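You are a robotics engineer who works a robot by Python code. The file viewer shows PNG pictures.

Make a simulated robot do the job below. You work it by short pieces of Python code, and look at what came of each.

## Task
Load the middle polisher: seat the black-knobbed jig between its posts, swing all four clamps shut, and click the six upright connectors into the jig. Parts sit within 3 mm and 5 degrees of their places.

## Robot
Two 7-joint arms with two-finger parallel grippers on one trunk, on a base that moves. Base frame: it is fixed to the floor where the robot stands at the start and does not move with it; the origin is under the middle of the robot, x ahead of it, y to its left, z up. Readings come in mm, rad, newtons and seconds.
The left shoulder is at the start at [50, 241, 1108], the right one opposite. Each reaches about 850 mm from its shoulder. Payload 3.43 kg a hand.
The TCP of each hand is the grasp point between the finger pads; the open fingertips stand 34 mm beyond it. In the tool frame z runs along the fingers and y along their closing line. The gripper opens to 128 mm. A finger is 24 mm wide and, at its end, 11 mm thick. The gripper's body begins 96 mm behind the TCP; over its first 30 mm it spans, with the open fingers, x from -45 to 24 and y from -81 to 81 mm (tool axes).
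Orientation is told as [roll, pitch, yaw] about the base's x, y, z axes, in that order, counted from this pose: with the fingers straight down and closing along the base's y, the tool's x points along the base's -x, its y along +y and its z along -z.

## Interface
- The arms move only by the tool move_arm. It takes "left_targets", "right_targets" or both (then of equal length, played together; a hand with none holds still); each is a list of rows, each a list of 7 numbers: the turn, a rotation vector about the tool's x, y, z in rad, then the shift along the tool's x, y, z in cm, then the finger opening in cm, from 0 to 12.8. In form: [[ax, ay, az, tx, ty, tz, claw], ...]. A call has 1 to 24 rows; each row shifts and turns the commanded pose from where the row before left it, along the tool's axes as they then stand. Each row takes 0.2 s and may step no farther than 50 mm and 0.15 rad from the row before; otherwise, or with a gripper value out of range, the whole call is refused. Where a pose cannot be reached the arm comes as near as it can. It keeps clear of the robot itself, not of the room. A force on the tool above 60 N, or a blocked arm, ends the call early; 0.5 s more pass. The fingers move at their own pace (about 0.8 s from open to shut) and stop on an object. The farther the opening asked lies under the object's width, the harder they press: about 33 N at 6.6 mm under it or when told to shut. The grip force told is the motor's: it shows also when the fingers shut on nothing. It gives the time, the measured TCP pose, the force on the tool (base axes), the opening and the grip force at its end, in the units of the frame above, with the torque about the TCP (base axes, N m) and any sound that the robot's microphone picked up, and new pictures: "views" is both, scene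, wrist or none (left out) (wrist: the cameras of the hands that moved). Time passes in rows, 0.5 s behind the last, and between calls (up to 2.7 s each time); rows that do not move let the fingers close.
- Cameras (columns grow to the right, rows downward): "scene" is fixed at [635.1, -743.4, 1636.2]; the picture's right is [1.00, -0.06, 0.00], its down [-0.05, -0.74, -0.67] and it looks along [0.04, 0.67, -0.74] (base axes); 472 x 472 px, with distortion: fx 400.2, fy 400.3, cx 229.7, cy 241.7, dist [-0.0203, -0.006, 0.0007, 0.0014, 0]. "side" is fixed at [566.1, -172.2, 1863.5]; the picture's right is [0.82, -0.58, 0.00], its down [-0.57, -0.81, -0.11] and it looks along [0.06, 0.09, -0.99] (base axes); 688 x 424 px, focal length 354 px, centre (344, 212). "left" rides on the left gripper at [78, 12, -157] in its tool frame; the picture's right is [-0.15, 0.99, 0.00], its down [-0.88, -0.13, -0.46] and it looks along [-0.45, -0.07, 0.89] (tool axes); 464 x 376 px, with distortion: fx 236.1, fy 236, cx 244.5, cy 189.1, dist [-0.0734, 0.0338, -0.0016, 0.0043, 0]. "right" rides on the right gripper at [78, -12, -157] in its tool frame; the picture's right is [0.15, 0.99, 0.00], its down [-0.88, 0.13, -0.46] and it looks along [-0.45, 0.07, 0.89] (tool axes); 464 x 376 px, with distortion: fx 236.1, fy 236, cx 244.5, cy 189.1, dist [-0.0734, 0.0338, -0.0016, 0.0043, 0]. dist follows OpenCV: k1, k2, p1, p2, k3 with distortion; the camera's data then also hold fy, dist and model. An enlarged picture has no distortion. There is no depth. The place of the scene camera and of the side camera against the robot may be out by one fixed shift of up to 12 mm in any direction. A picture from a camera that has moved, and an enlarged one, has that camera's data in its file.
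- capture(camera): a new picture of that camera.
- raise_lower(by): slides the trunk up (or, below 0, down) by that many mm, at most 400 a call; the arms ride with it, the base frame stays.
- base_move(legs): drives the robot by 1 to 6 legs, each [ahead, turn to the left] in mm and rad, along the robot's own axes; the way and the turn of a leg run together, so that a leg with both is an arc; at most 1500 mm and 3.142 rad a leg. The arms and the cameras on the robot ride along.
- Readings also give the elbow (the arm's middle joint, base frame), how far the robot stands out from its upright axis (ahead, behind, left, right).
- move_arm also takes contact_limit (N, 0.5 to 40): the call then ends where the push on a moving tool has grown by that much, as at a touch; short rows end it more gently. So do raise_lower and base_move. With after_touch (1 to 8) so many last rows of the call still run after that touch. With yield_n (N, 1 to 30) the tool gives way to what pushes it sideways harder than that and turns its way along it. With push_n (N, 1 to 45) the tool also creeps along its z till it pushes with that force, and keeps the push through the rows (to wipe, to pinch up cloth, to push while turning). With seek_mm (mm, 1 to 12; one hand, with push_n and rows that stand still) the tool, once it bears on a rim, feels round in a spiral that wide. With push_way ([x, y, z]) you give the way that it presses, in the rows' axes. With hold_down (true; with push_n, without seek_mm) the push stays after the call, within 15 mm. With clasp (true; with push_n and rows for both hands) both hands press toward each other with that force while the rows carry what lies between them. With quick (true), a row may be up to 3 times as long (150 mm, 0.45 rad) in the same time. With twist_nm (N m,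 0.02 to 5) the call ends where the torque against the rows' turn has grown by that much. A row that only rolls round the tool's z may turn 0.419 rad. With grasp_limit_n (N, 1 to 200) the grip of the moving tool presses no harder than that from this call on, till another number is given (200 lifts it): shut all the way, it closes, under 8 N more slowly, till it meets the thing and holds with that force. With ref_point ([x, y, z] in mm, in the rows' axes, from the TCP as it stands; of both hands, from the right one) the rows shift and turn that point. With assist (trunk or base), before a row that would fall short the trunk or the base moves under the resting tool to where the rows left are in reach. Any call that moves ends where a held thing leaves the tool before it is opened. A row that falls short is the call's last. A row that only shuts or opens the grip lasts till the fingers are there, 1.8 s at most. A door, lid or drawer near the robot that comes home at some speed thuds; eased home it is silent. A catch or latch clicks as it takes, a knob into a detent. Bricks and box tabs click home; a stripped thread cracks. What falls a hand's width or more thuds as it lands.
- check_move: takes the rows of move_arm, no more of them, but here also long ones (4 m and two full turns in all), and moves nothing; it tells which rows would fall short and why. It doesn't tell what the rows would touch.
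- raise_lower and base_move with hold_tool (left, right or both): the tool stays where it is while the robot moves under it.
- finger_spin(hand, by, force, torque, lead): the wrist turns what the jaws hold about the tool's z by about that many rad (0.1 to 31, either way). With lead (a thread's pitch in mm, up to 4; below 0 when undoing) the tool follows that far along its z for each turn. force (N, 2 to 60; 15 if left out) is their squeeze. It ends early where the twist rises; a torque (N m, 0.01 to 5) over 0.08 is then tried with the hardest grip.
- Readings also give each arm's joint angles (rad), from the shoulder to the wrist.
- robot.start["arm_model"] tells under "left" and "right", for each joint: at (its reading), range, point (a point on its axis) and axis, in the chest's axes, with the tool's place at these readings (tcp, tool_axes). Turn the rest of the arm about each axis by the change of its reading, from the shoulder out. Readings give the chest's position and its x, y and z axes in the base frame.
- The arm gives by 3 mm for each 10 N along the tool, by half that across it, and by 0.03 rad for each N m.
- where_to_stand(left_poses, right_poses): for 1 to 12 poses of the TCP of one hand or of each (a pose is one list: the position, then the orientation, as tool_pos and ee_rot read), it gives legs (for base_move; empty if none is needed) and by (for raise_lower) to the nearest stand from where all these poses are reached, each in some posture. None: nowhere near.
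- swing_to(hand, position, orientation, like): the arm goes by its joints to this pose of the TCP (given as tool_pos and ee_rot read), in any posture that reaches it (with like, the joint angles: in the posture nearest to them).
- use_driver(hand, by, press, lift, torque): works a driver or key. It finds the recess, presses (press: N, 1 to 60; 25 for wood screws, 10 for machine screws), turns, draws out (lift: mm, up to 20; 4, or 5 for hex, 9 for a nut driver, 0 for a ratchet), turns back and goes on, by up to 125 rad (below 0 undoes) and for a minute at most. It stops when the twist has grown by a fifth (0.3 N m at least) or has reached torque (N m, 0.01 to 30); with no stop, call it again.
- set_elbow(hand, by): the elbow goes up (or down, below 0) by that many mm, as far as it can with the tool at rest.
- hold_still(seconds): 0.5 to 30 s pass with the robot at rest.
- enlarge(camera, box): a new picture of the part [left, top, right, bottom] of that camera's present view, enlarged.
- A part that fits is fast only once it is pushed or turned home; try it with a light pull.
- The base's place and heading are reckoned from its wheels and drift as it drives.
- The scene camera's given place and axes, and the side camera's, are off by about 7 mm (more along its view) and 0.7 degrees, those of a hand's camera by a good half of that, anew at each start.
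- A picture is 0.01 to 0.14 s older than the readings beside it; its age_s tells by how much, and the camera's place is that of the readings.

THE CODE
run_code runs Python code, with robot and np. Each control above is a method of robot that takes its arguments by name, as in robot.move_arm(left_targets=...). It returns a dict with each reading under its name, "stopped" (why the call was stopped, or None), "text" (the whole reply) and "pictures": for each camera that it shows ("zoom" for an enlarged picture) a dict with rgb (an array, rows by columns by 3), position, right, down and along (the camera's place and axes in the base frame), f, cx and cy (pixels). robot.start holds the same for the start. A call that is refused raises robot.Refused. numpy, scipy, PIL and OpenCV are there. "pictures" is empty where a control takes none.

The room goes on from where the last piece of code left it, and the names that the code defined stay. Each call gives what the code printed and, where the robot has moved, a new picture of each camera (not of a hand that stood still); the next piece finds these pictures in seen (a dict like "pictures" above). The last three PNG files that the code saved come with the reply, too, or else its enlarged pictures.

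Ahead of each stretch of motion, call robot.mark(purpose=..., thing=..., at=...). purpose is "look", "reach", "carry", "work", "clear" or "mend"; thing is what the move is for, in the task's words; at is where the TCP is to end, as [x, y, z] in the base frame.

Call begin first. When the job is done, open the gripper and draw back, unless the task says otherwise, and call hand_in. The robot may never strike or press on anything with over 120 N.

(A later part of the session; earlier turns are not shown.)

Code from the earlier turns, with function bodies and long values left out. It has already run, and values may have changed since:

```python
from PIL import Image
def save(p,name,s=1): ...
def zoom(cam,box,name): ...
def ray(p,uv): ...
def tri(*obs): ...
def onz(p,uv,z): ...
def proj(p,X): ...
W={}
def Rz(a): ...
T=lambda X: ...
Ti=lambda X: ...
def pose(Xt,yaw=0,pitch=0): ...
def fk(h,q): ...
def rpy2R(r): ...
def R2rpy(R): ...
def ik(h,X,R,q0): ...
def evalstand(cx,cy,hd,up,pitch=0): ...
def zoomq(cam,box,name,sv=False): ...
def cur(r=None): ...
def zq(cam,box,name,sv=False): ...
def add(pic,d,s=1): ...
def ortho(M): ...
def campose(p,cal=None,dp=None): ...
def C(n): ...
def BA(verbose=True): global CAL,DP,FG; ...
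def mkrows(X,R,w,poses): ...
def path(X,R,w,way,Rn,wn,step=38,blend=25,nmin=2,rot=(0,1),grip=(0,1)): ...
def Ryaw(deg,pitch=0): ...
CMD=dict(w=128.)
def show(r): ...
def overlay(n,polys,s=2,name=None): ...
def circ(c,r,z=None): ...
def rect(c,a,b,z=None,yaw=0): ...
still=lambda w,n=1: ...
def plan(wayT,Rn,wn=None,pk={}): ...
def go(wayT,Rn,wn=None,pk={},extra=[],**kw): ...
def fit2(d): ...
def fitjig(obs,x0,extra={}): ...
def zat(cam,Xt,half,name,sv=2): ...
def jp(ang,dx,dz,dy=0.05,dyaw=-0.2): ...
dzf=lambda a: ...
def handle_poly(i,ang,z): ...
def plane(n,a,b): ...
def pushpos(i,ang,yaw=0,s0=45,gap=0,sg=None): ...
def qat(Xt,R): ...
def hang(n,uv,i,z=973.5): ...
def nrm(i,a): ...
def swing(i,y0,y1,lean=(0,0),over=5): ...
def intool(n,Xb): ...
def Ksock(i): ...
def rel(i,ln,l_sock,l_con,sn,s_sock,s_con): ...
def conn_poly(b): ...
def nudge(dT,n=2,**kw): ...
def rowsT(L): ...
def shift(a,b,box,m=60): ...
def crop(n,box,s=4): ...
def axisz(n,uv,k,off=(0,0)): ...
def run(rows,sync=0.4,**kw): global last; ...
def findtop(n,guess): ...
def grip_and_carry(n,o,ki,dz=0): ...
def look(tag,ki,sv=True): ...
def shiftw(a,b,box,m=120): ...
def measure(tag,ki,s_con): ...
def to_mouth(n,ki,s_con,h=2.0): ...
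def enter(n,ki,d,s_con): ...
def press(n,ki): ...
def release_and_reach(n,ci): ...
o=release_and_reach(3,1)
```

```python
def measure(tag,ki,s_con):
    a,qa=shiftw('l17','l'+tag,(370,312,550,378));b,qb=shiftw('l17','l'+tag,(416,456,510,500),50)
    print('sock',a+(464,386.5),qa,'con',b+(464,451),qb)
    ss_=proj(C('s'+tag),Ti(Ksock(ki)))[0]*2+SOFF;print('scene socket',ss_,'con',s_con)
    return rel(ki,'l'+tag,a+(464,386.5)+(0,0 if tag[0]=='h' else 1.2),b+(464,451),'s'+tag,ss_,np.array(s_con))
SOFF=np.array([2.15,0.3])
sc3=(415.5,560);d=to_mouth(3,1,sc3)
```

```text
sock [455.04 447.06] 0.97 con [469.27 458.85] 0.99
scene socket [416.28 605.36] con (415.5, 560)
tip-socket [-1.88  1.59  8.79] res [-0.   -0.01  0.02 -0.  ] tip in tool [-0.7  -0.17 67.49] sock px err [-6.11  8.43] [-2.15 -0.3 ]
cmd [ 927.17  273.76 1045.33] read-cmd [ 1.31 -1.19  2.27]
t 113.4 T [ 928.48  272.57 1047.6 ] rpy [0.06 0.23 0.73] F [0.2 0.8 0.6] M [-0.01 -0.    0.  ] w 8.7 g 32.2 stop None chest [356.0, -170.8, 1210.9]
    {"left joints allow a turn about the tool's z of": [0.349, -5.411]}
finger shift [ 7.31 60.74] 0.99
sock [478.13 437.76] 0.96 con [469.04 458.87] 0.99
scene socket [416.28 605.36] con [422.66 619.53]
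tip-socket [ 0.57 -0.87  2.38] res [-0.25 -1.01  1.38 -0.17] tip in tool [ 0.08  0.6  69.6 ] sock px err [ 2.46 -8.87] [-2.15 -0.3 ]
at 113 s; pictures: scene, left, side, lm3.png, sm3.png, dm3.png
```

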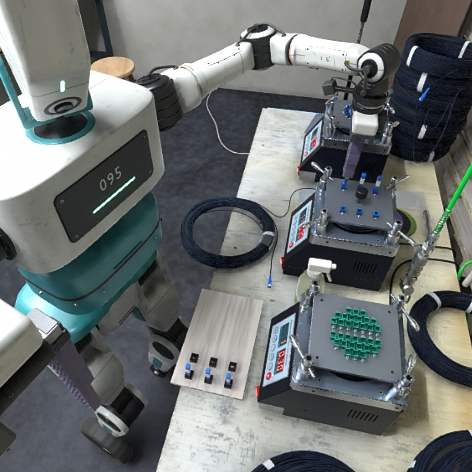

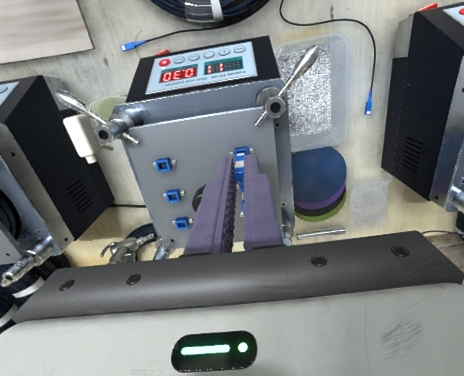

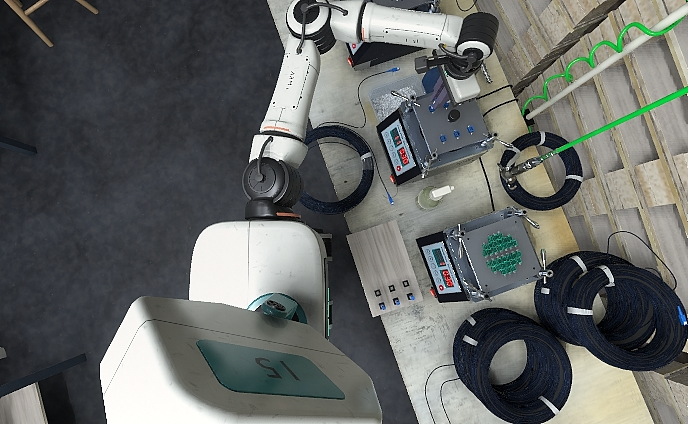

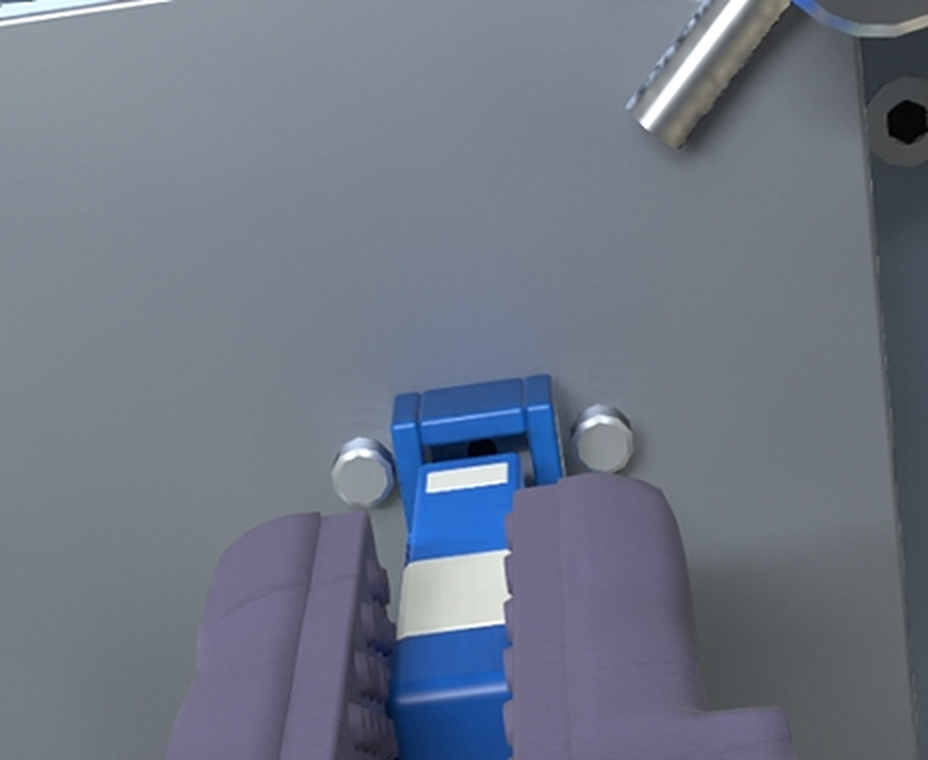

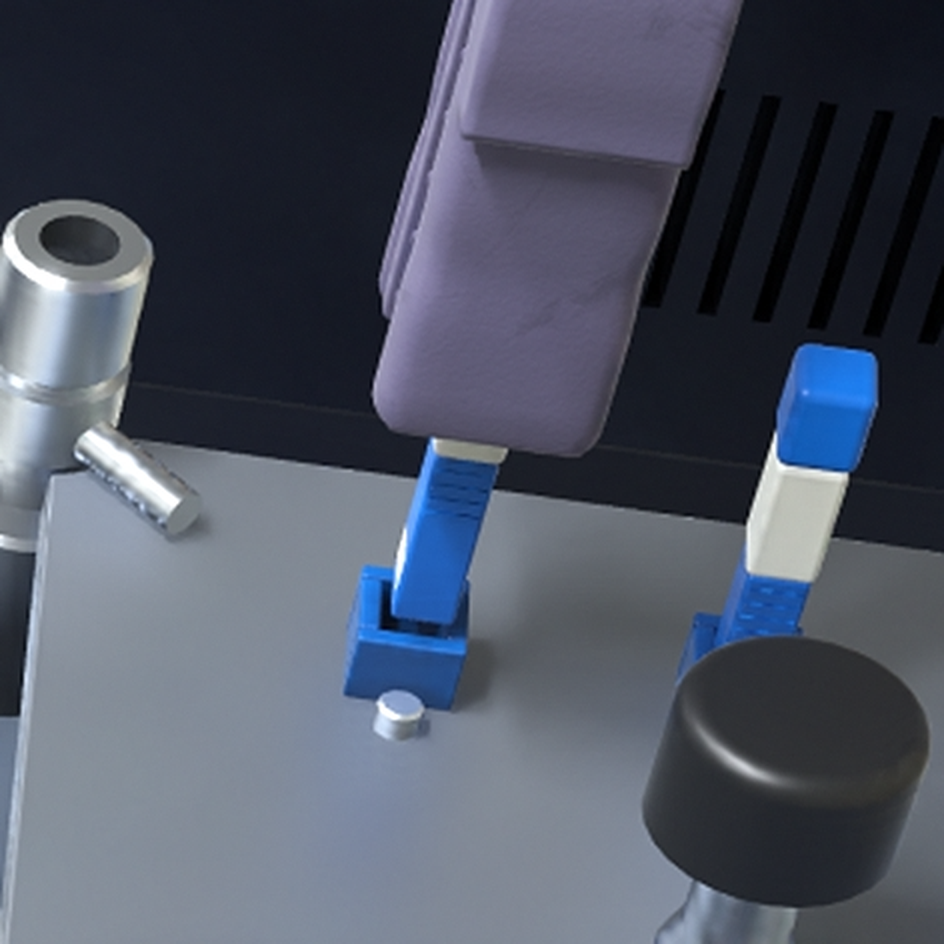

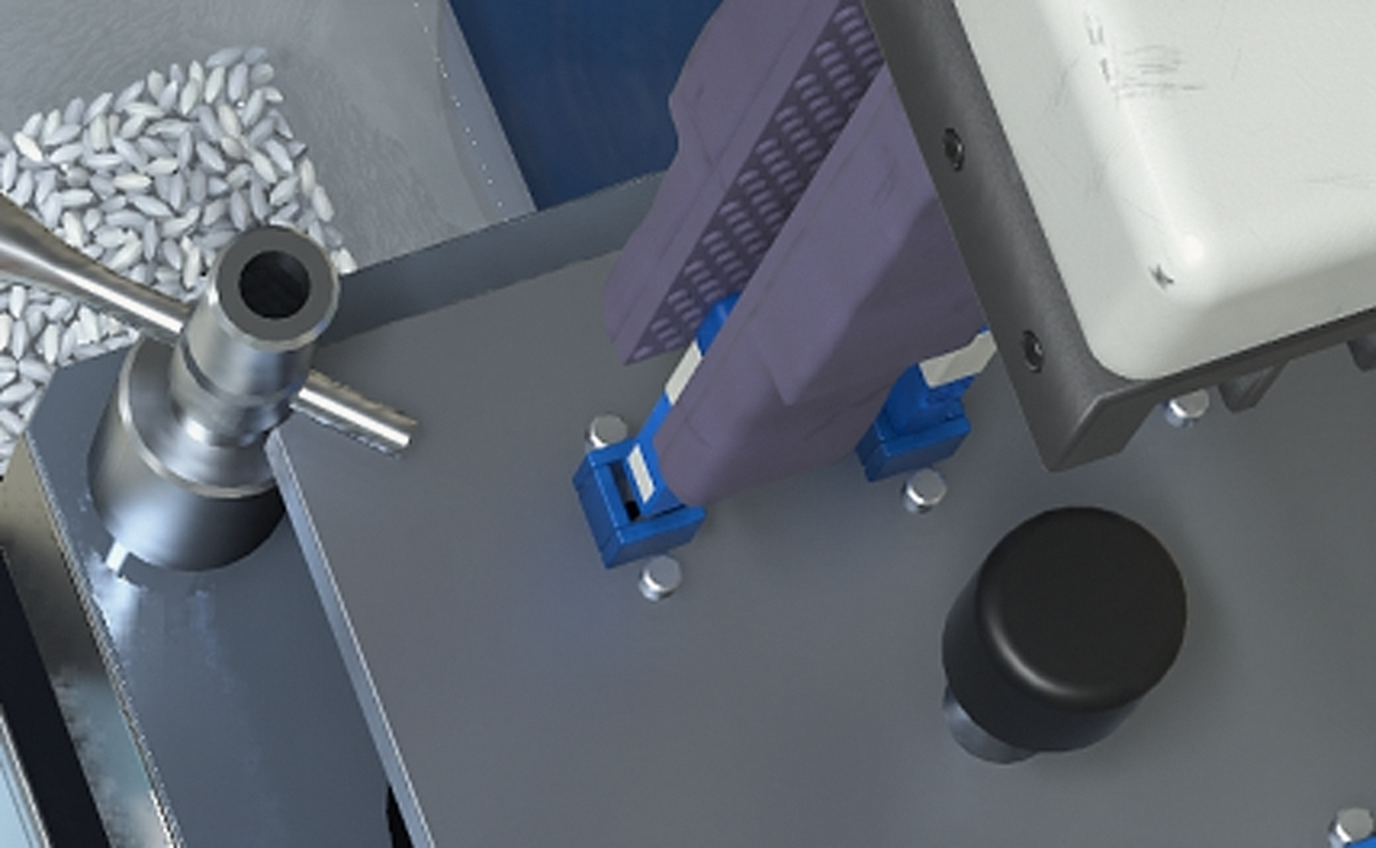

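```python
e=enter(3,1,d*[0.85,0.85,1],sc3)
if e[2]<-0.4 and np.abs(e[:2]).max()<0.45: ok=press(3,1)
else: Image.fromarray(np.hstack([crop('le3',(360,380,560,580),7),crop('se3',(320,500,520,700),7)])).save('c.png')
```

```text
cmd [ 927.21  274.03 1040.65] read-cmd [ 0.42 -1.09  2.45]
t 115.1 T [ 927.63  272.94 1043.1 ] rpy [0.46 0.69 0.73] F [-3.1  1.7  1. ] M [ 0.12  0.17 -0.03] w 8.7 g 32.9 stop stopped in row 5 (left hand): the force on the tool changed by as much as was asked; the commanded pose now lies on the row's line, as far along as the tool got chest [355.8, -170.6, 1210.9]
    {"left joints allow a turn about the tool's z of": [0.349, -5.411], 'stopped in row 5 (left hand)': "the force on the tool changed by as much as was asked; the commanded pose now lies on the row's line, as far along as the tool got"}
finger shift [-1.97 82.67] 0.8
sock [472.37 456.5 ] 0.96 con [469.42 459.13] 0.99
scene socket [416.28 605.36] con [413.57 641.02]
tip-socket [ 0.27 -0.34 -1.38] res [-0.18 -0.72  1.   -0.12] tip in tool [-1.01  0.28 68.86] sock px err [0.02 6.23] [-2.15 -0.3 ]
cmd [ 927.63  272.94 1043.1 ] read-cmd [-0.89 -0.17 -8.  ]
t 117.2 T [ 926.74  272.77 1035.1 ] rpy [ 0.63 -0.17  0.79] F [-4.3  5.7 28.1] M [0.34 0.26 0.02] w 8.7 g 33.2 stop None chest [352.6, -171.0, 1209.3]
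    {'left_mean force': [-2.23, 5.73, 20.25], "left joints allow a turn about the tool's z of": [0.349, -5.411], 'heard': 'snap'}
cmd [ 926.74  272.77 1052.  ] read-cmd [  1.29  -0.13 -15.7 ]
t 118.5 T [ 928.04  272.65 1036.3 ] rpy [0.23 0.34 0.73] F [-2.3  0.1 -5.2] M [0.03 0.18 0.  ] w 8.7 g 32.6 stop None chest [354.7, -170.6, 1211.1]
    {'left_mean force': [-1.82, 1.78, -4.55], "left joints allow a turn about the tool's z of": [0.349, -5.411]}
moved in pull (array([-0.98, -0.47]), 0.99) (array([ 3.81, -0.93]), 0.99)
at 119 s; pictures: scene, left, side, lq3.png, sq3.png, dq3.png
```

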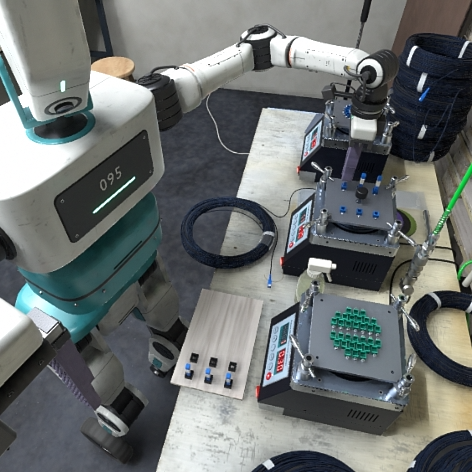

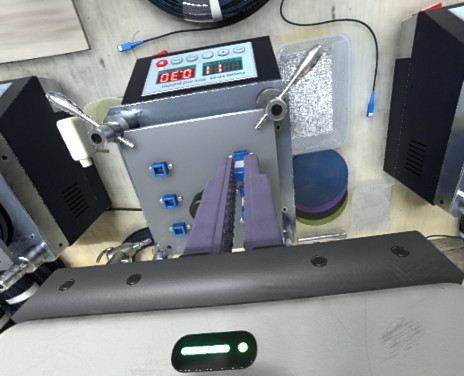

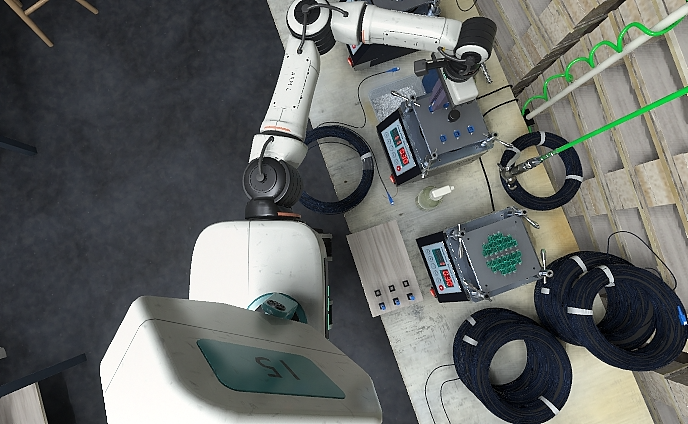

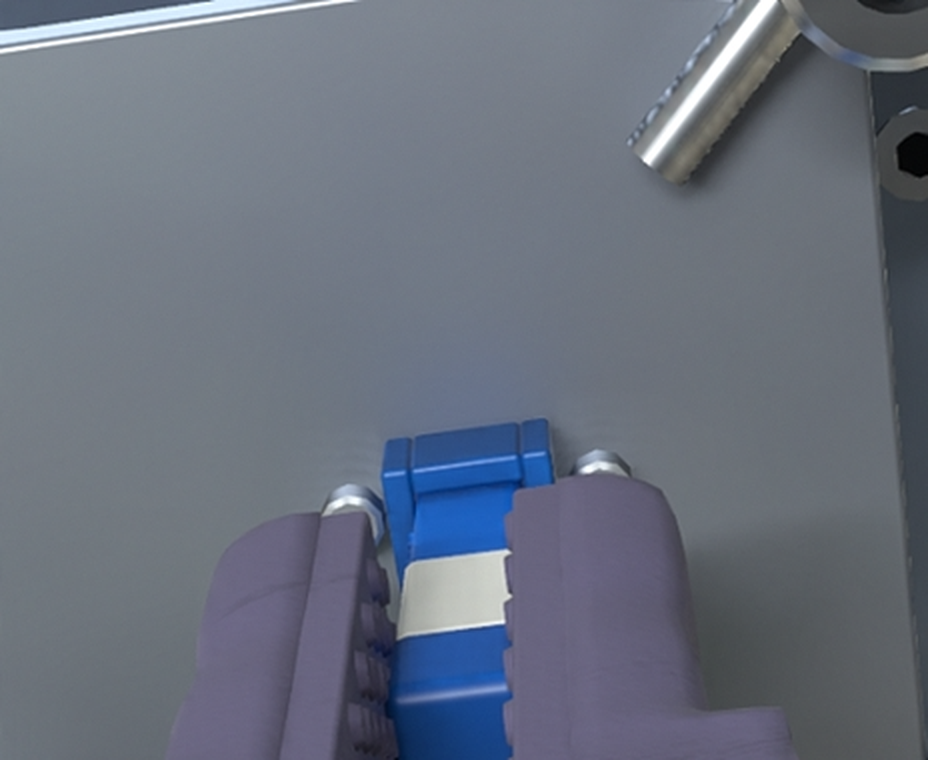

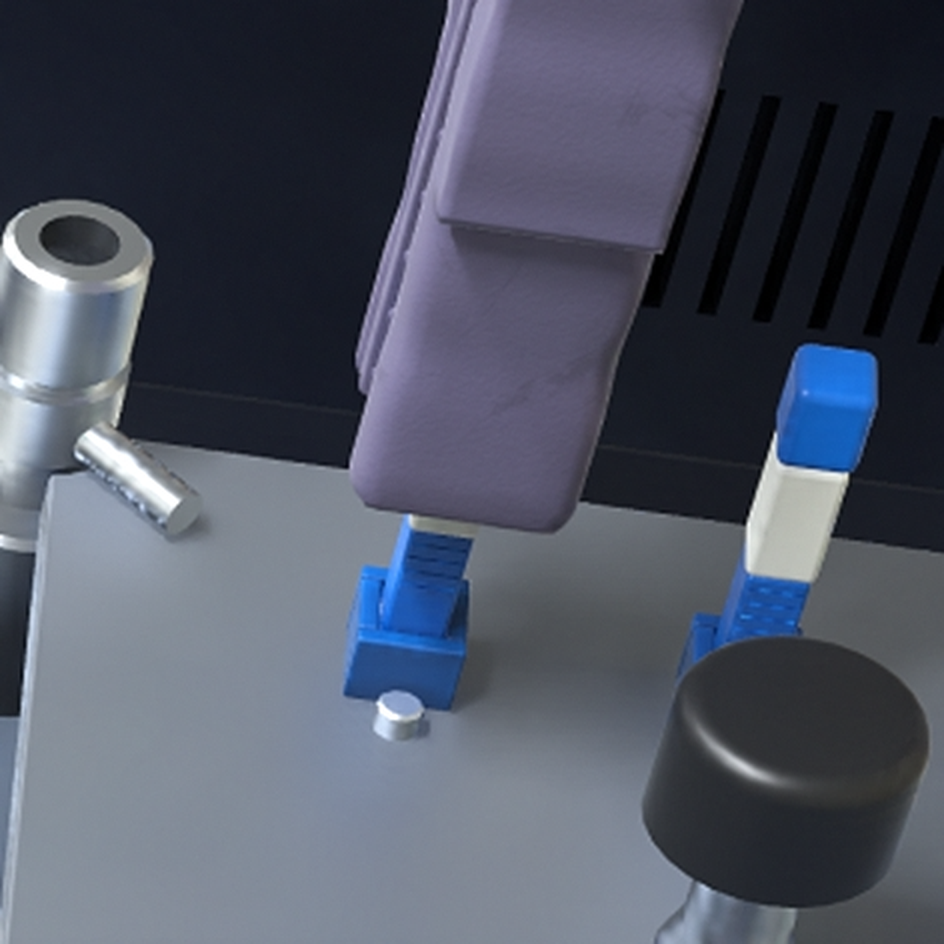

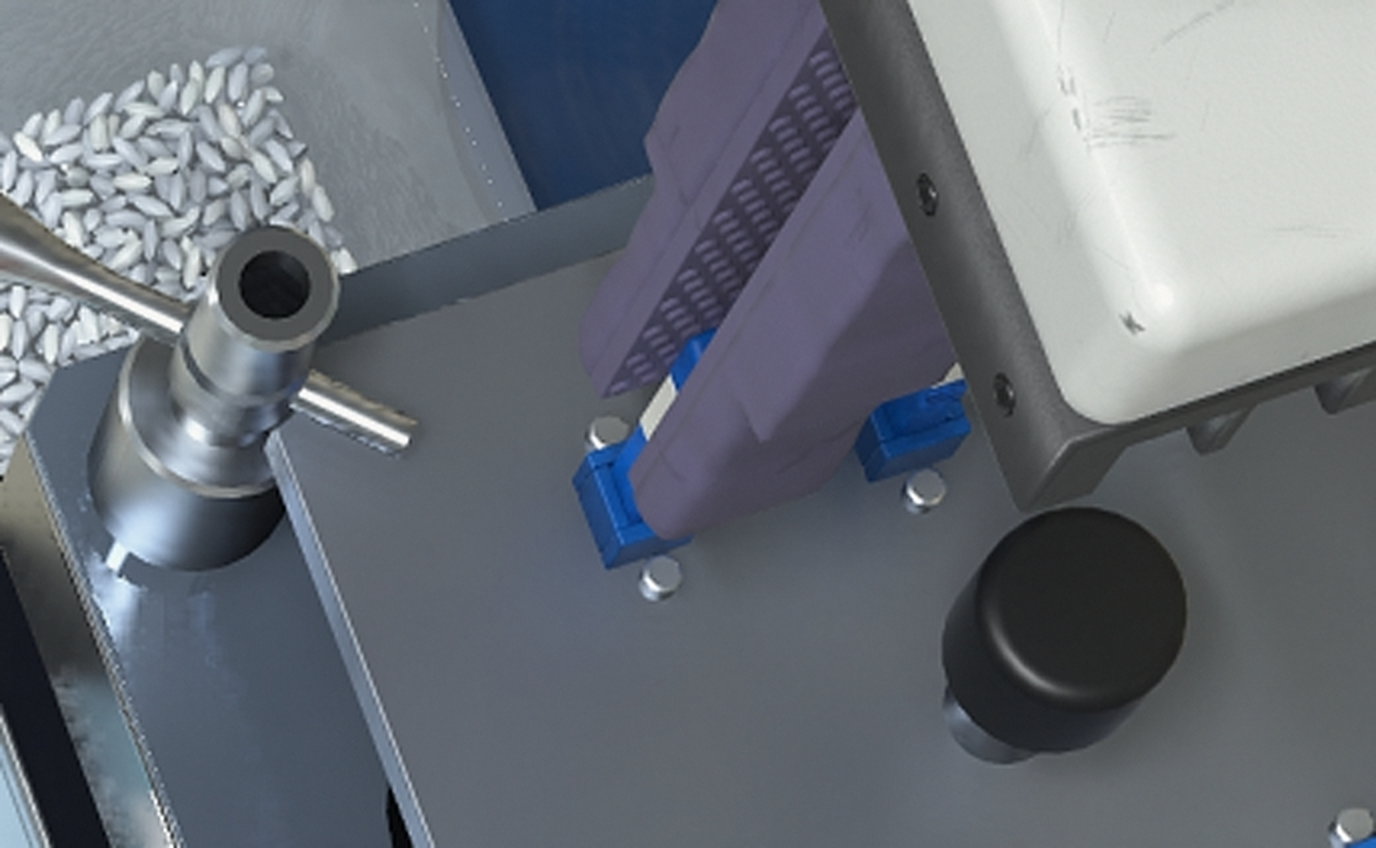

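```python
o=release_and_reach(4,6)
if o is not None and np.abs(o[:2]).max()<2.5: grip_and_carry(4,o+[-0.3,0,0],6)
```

```text
cmd [ 928.04  272.65 1036.3 ] read-cmd [ 0.12 -0.07  0.2 ]
t 120.1 T [ 928.16  272.58 1036.5 ] rpy [0.23 0.46 0.73] F [ 0.7 -0.3  0.4] M [-0.02 -0.02  0.  ] w 21.8 g 0.1 stop None chest [354.5, -170.9, 1211.2]
    {'left_mean force': [-0.12, 0.23, -0.54], "left joints allow a turn about the tool's z of": [0.349, -5.411]}
cmd [ 743.25 -196.58  849.8 ] read-cmd [-0.97 -0.62  0.9 ]
t 124.8 T [ 742.29 -197.19  850.7 ] rpy [0.17 0.06 0.16] F [-0.5 -0.6 -0.2] M [ 0.02 -0.01 -0.02] w 21.8 g 0.1 stop None chest [354.6, -171.3, 1208.5]
    {"left joints allow a turn about the tool's z of": [1.745, -4.363]}
top [ 742.75 -197.08  807.4 ] in tool [-0.51 -0.02 43.3 ] score 601
cmd [ 742.47 -196.79  825.72] read-cmd [0.35 0.59 0.58]
t 125.7 T [ 742.82 -196.19  826.3 ] rpy [0.23 0.06 0.16] F [ 0.5 -0.2  0.6] M [-0.01 -0.    0.04] w 21.8 g 0.0 stop None chest [354.6, -171.4, 1208.5]
    {"left joints allow a turn about the tool's z of": [1.745, -4.712]}
top [ 744.65 -197.08  807.4 ] in tool [-1.85 -0.96 18.89] score 647
cmd [ 742.61 -197.21  825.95] read-cmd [-0.78 -0.54  1.35]
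t 126.9 T [ 741.83 -197.75  827.3 ] rpy [ 0.11  0.11 -0.19] F [ 0.1 -2.  -0.2] M [0.01 0.02 0.01] w 9.0 g 33.7 stop None chest [354.6, -171.4, 1208.5]
    {'left_mean force': [-0.43, 0.07, 0.14], "left joints allow a turn about the tool's z of": [1.745, -4.712]}
cmd [1002.21  190.86 1053.  ] read-cmd [0.88 0.47 1.1 ]
t 132.1 T [1003.09  191.34 1054.1 ] rpy [0.17 0.   0.27] F [0.7 0.5 0.8] M [-0.03  0.03 -0.06] w 9.0 g 33.1 stop None chest [354.6, -171.5, 1209.0]
    {"left joints allow a turn about the tool's z of": [0.349, -5.411]}
at 132 s; pictures: scene, left, side, lh4.png, sh4.png, dh4.png
```

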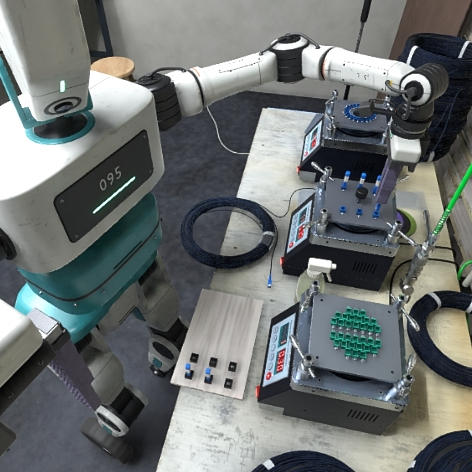

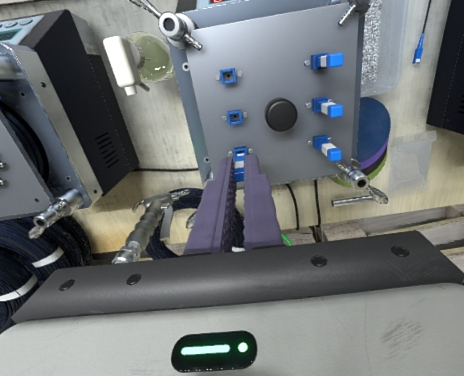

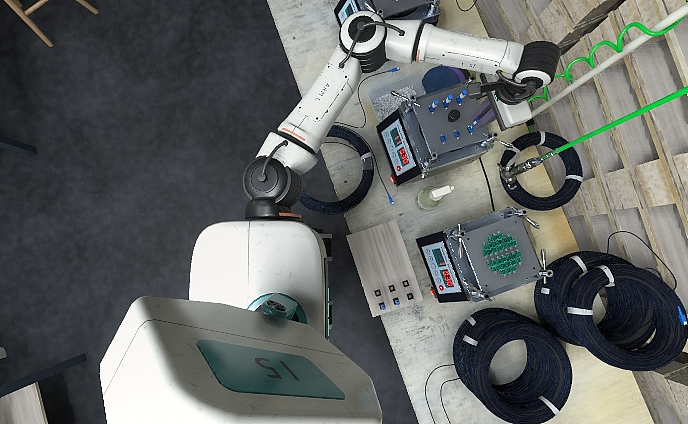

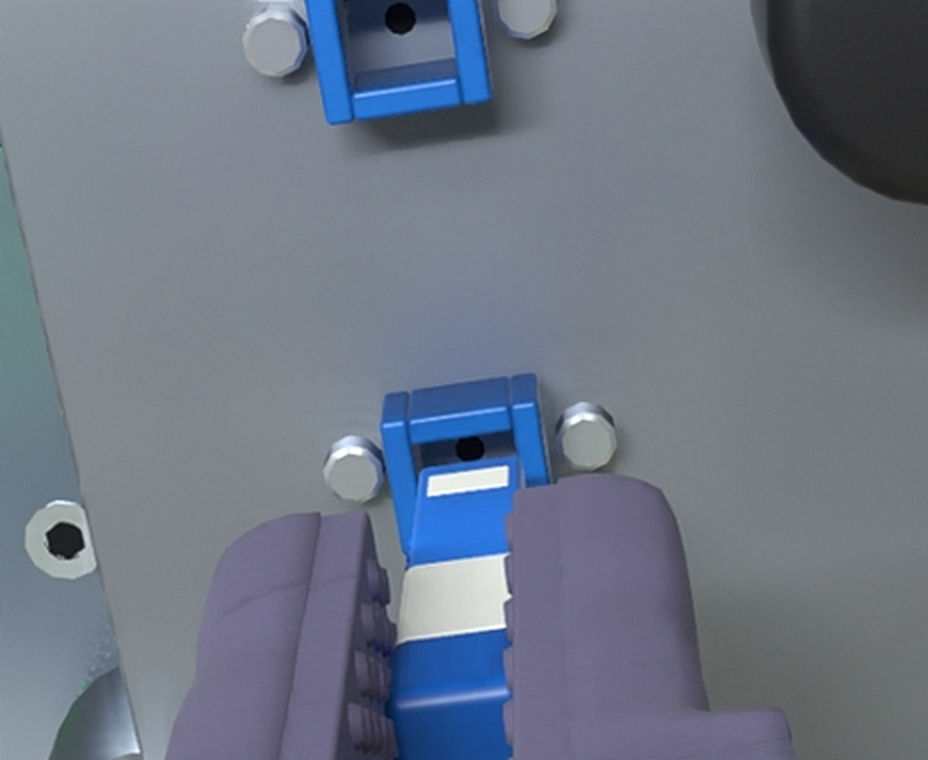

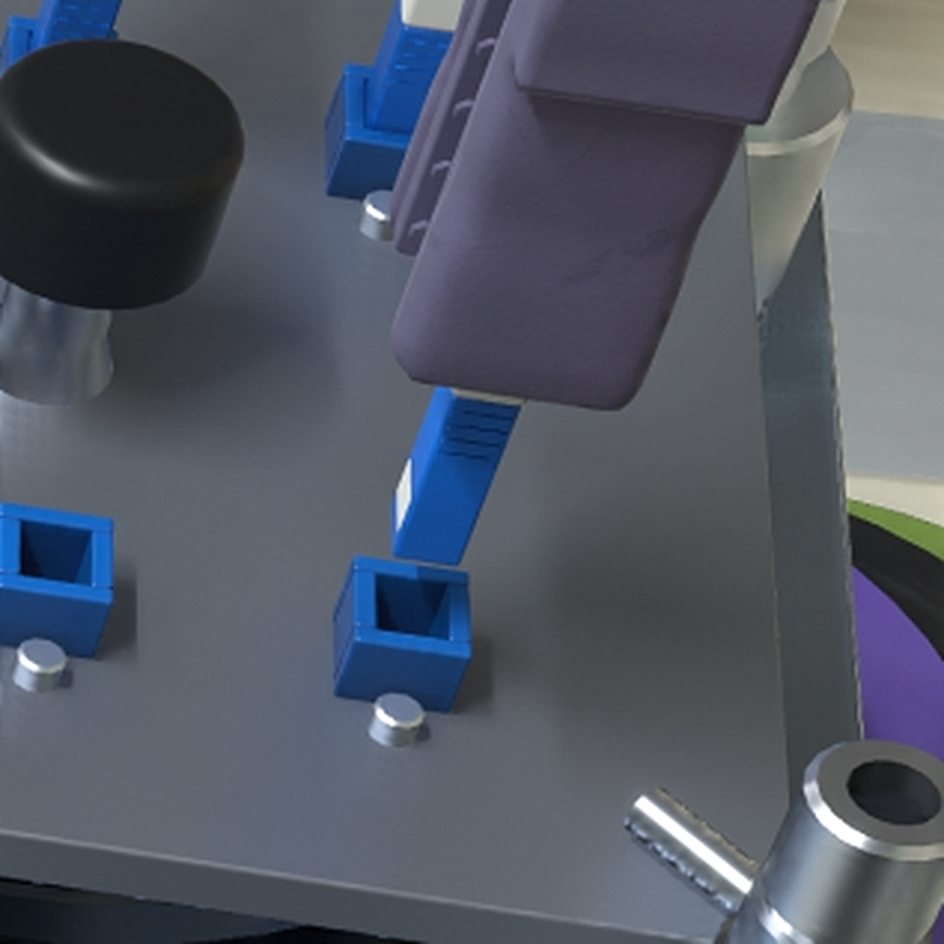

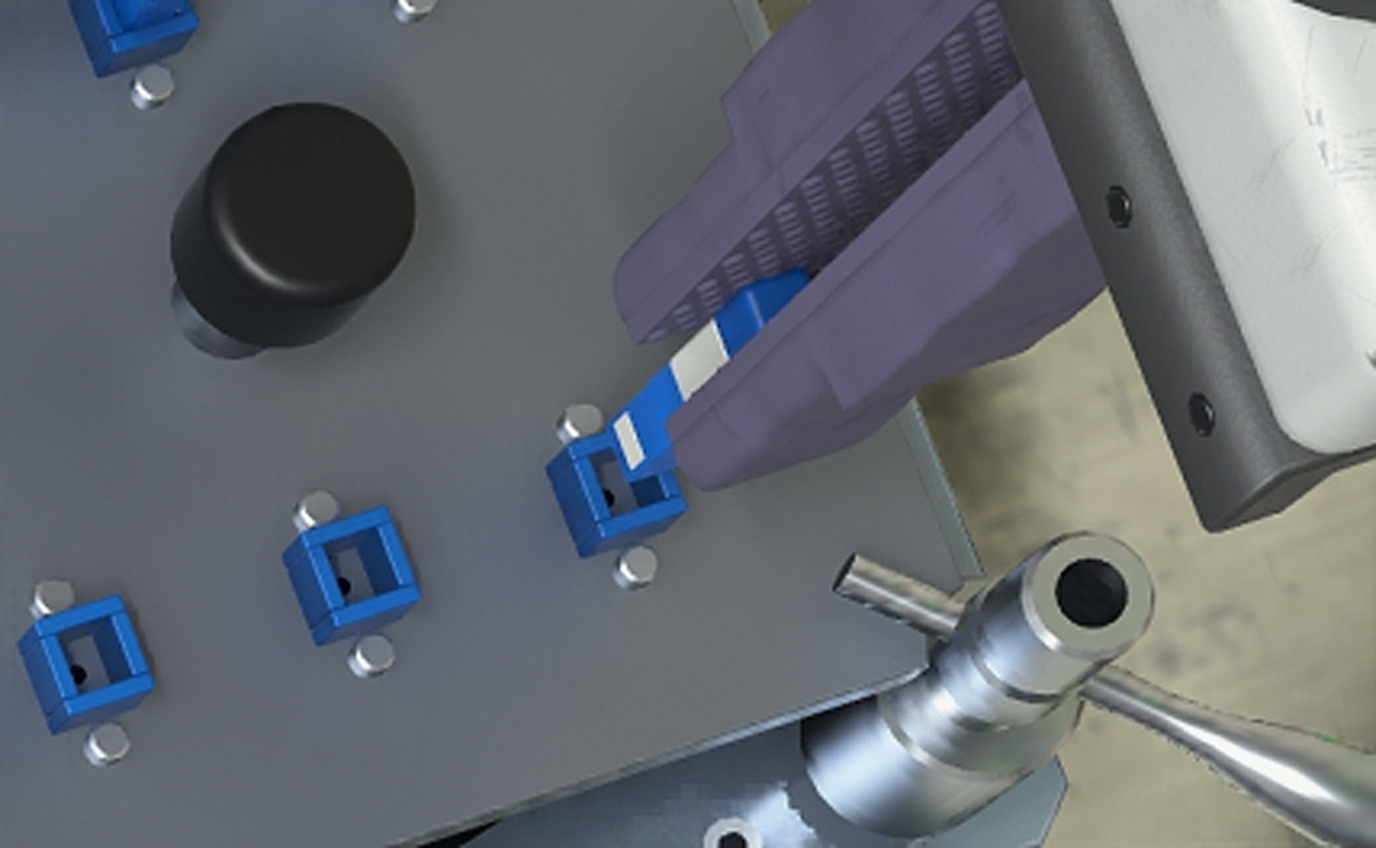

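```python
def fbox(s): u,v=s;return (u-45,v-215,u+220,v-110)
def to_mouth(n,ki,s_con,h=2.0):
    d=measure('h%d'%n,ki,s_con)
    if np.abs(d[:2]).max()>5 or not 4<d[2]<16: print('CHECK');return
    d[:2]*=0.85
    run(rowsT([[-d[0]*0.6,-d[1]*0.6,-(d[2]-h)*0.35],[-d[0]*0.4,-d[1]*0.4,-(d[2]-h)*0.4],[0,0,-(d[2]-h)*0.25]]))
    look('m%d'%n,ki,False)
    ds,q=shiftw('sh%d'%n,'sm%d'%n,fbox(s_con));print('finger shift',ds,q)
    Image.fromarray(np.hstack([crop('lm%d'%n,(360,360,560,560),7),crop('sm%d'%n,(320,500,520,700),7)])).save('c.png')
    return measure('m%d'%n,ki,np.array(s_con)+ds*0.98)
def enter(n,ki,d,s_con):
    dz=d[2]+3.2
    run(rowsT([[-d[0],-d[1],-0.2]]+[[0,0,-(dz-0.2)/4]]*4),contact_limit=5)
    look('e%d'%n,ki,False)
    ds,q=shiftw('sh%d'%n,'se%d'%n,fbox(s_con));print('finger shift',ds,q)
    Image.fromarray(np.hstack([crop('le%d'%n,(360,360,560,560),7),crop('se%d'%n,(320,500,520,700),7)])).save('c.png')
    return measure('e%d'%n,ki,np.array(s_con)+ds*0.98)
SOFF=np.array([411.75,602.5])-proj(C('sh4'),Ti(Ksock(6)))[0]*2;print(SOFF)
sc4=(426.5,560);d=to_mouth(4,6,sc4)
```

```text
[-0.09  0.  ]
sock [465.37 436.2 ] 0.99 con [469.41 462.31] 0.99
scene socket [411.75 602.5 ] con (426.5, 560)
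tip-socket [-1.08  0.6   9.79] res [-0.09 -0.52  0.65 -0.05] tip in tool [-0.19 -0.08 68.69] sock px err [-6.25 -5.02] [ 0.09 -0.  ]
cmd [1003.83  190.73 1046.09] read-cmd [-0.13  1.    0.41]
t 133.0 T [1003.7   191.73 1046.5 ] rpy [0.17 0.   0.38] F [ 0.2 -0.7 -0.1] M [0.02 0.02 0.  ] w 9.0 g 32.7 stop None chest [354.6, -171.5, 1209.0]
    {"left joints allow a turn about the tool's z of": [0.349, -5.411]}
finger shift [-17.27  54.55] 0.99
sock [466.98 459.48] 0.94 con [469.34 462.31] 0.98
scene socket [411.75 602.5 ] con [409.58 613.46]
tip-socket [-0.77  0.3   2.08] res [-0.12 -0.65  0.82 -0.06] tip in tool [ 0.12 -0.77 68.79] sock px err [-14.74  -7.66] [ 0.09 -0.  ]
at 133 s; pictures: scene, left, side, c.png
```

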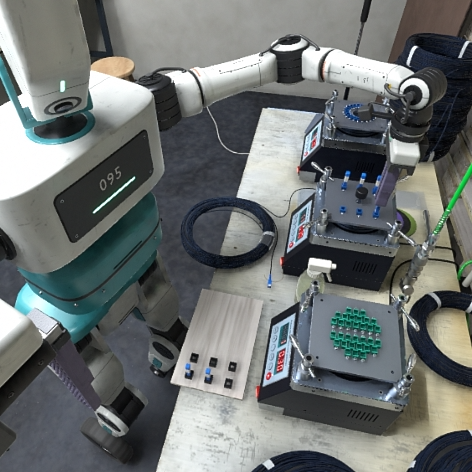

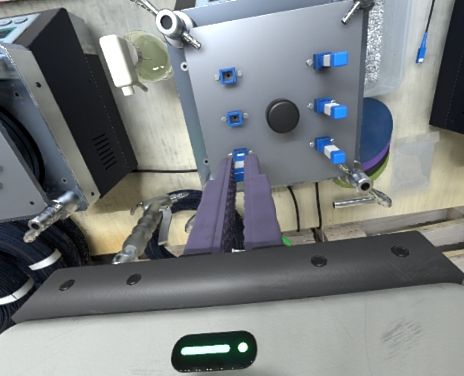

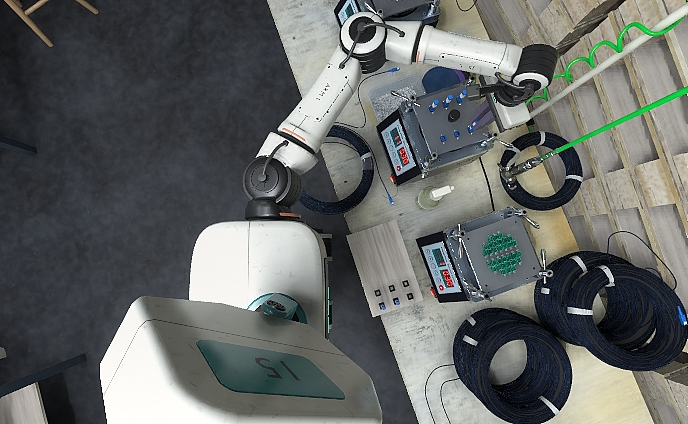

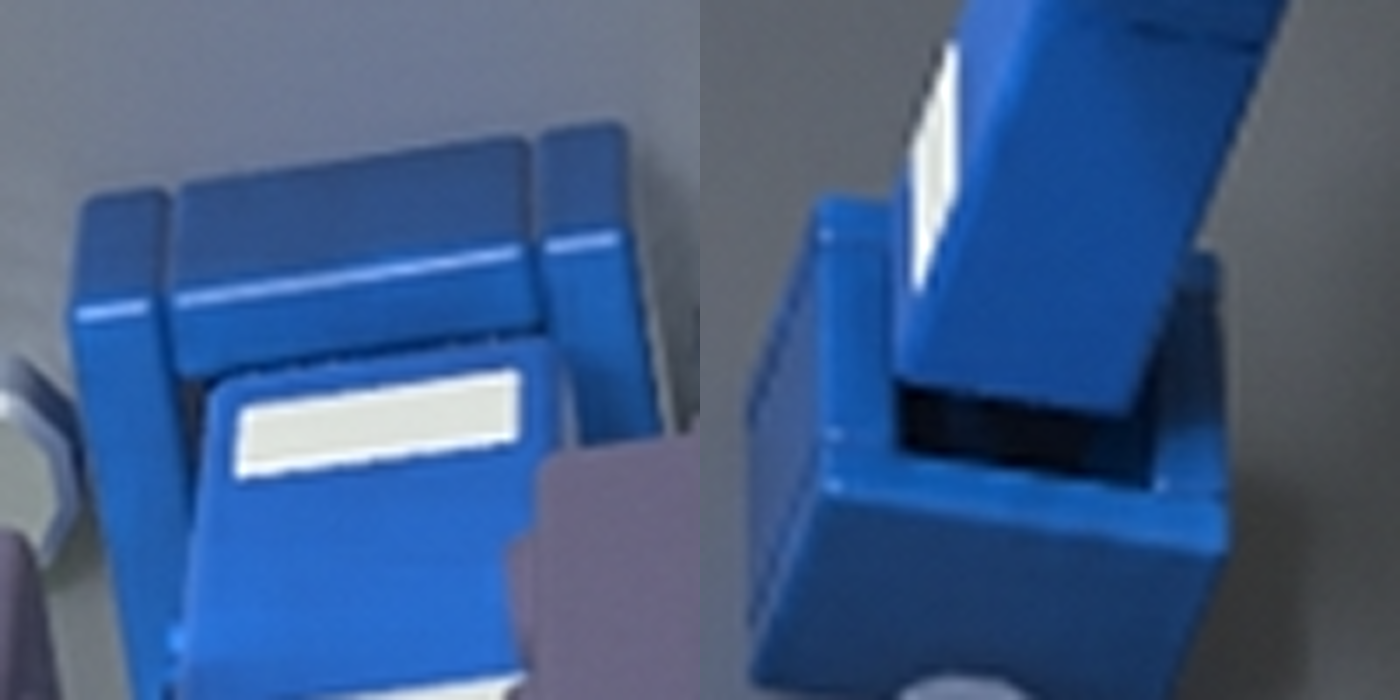

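```python
e=enter(4,6,d*[0.95,0.7,1],sc4)
if e[2]<-0.4 and np.abs(e[:2]).max()<0.45: ok=press(4,6)
```

```text
cmd [1004.51  190.92 1040.97] read-cmd [ 0.08 -1.42  1.33]
t 134.8 T [1004.59  189.49 1042.3 ] rpy [0.17 0.   0.38] F [ 0.5 -0.7  0.7] M [ 0.05 -0.02 -0.01] w 9.0 g 33.3 stop stopped in row 5 (left hand): the force on the tool changed by as much as was asked; the commanded pose now lies on the row's line, as far along as the tool got chest [354.6, -171.5, 1208.9]
    {"left joints allow a turn about the tool's z of": [0.349, -5.411], 'stopped in row 5 (left hand)': "the force on the tool changed by as much as was asked; the commanded pose now lies on the row's line, as far along as the tool got"}
finger shift [-15.93  83.15] 0.98
sock [472.16 459.04] 0.94 con [469.53 461.35] 0.99
scene socket [411.75 602.5 ] con [410.89 641.48]
tip-socket [ 0.27 -0.31 -1.36] res [-0.09 -0.49  0.62 -0.05] tip in tool [-0.04  0.85 68.04] sock px err [ 4.47 -4.85] [ 0.09 -0.  ]
cmd [1004.59  189.49 1042.3 ] read-cmd [-2.56  0.16 -6.9 ]
t 137.0 T [1002.03  189.65 1035.4 ] rpy [ 0.34 -0.69  0.38] F [-1.6  5.  27.4] M [ 0.22  0.11 -0.01] w 9.0 g 32.8 stop None chest [352.5, -171.2, 1209.9]
    {'left_mean force': [-0.63, 3.35, 20.2], "left joints allow a turn about the tool's z of": [0.349, -5.411], 'heard': 'snap'}
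cmd [1002.03  189.65 1051.92] read-cmd [  0.52   0.37 -15.22]
t 138.3 T [1002.55  190.02 1036.7 ] rpy [ 0.   -0.11  0.44] F [-0.2 -0.3 -0.4] M [-0.02  0.04 -0.02] w 9.0 g 32.6 stop None chest [355.5, -171.9, 1210.1]
    {'left_mean force': [0.27, -0.61, -0.05], "left joints allow a turn about the tool's z of": [0.349, -5.411]}
moved in pull (array([-0.57, -0.3 ]), 0.99) (array([ 4.17, -2.73]), 0.99)
at 138 s; pictures: scene, left, side, lq4.png, sq4.png, dq4.png
```

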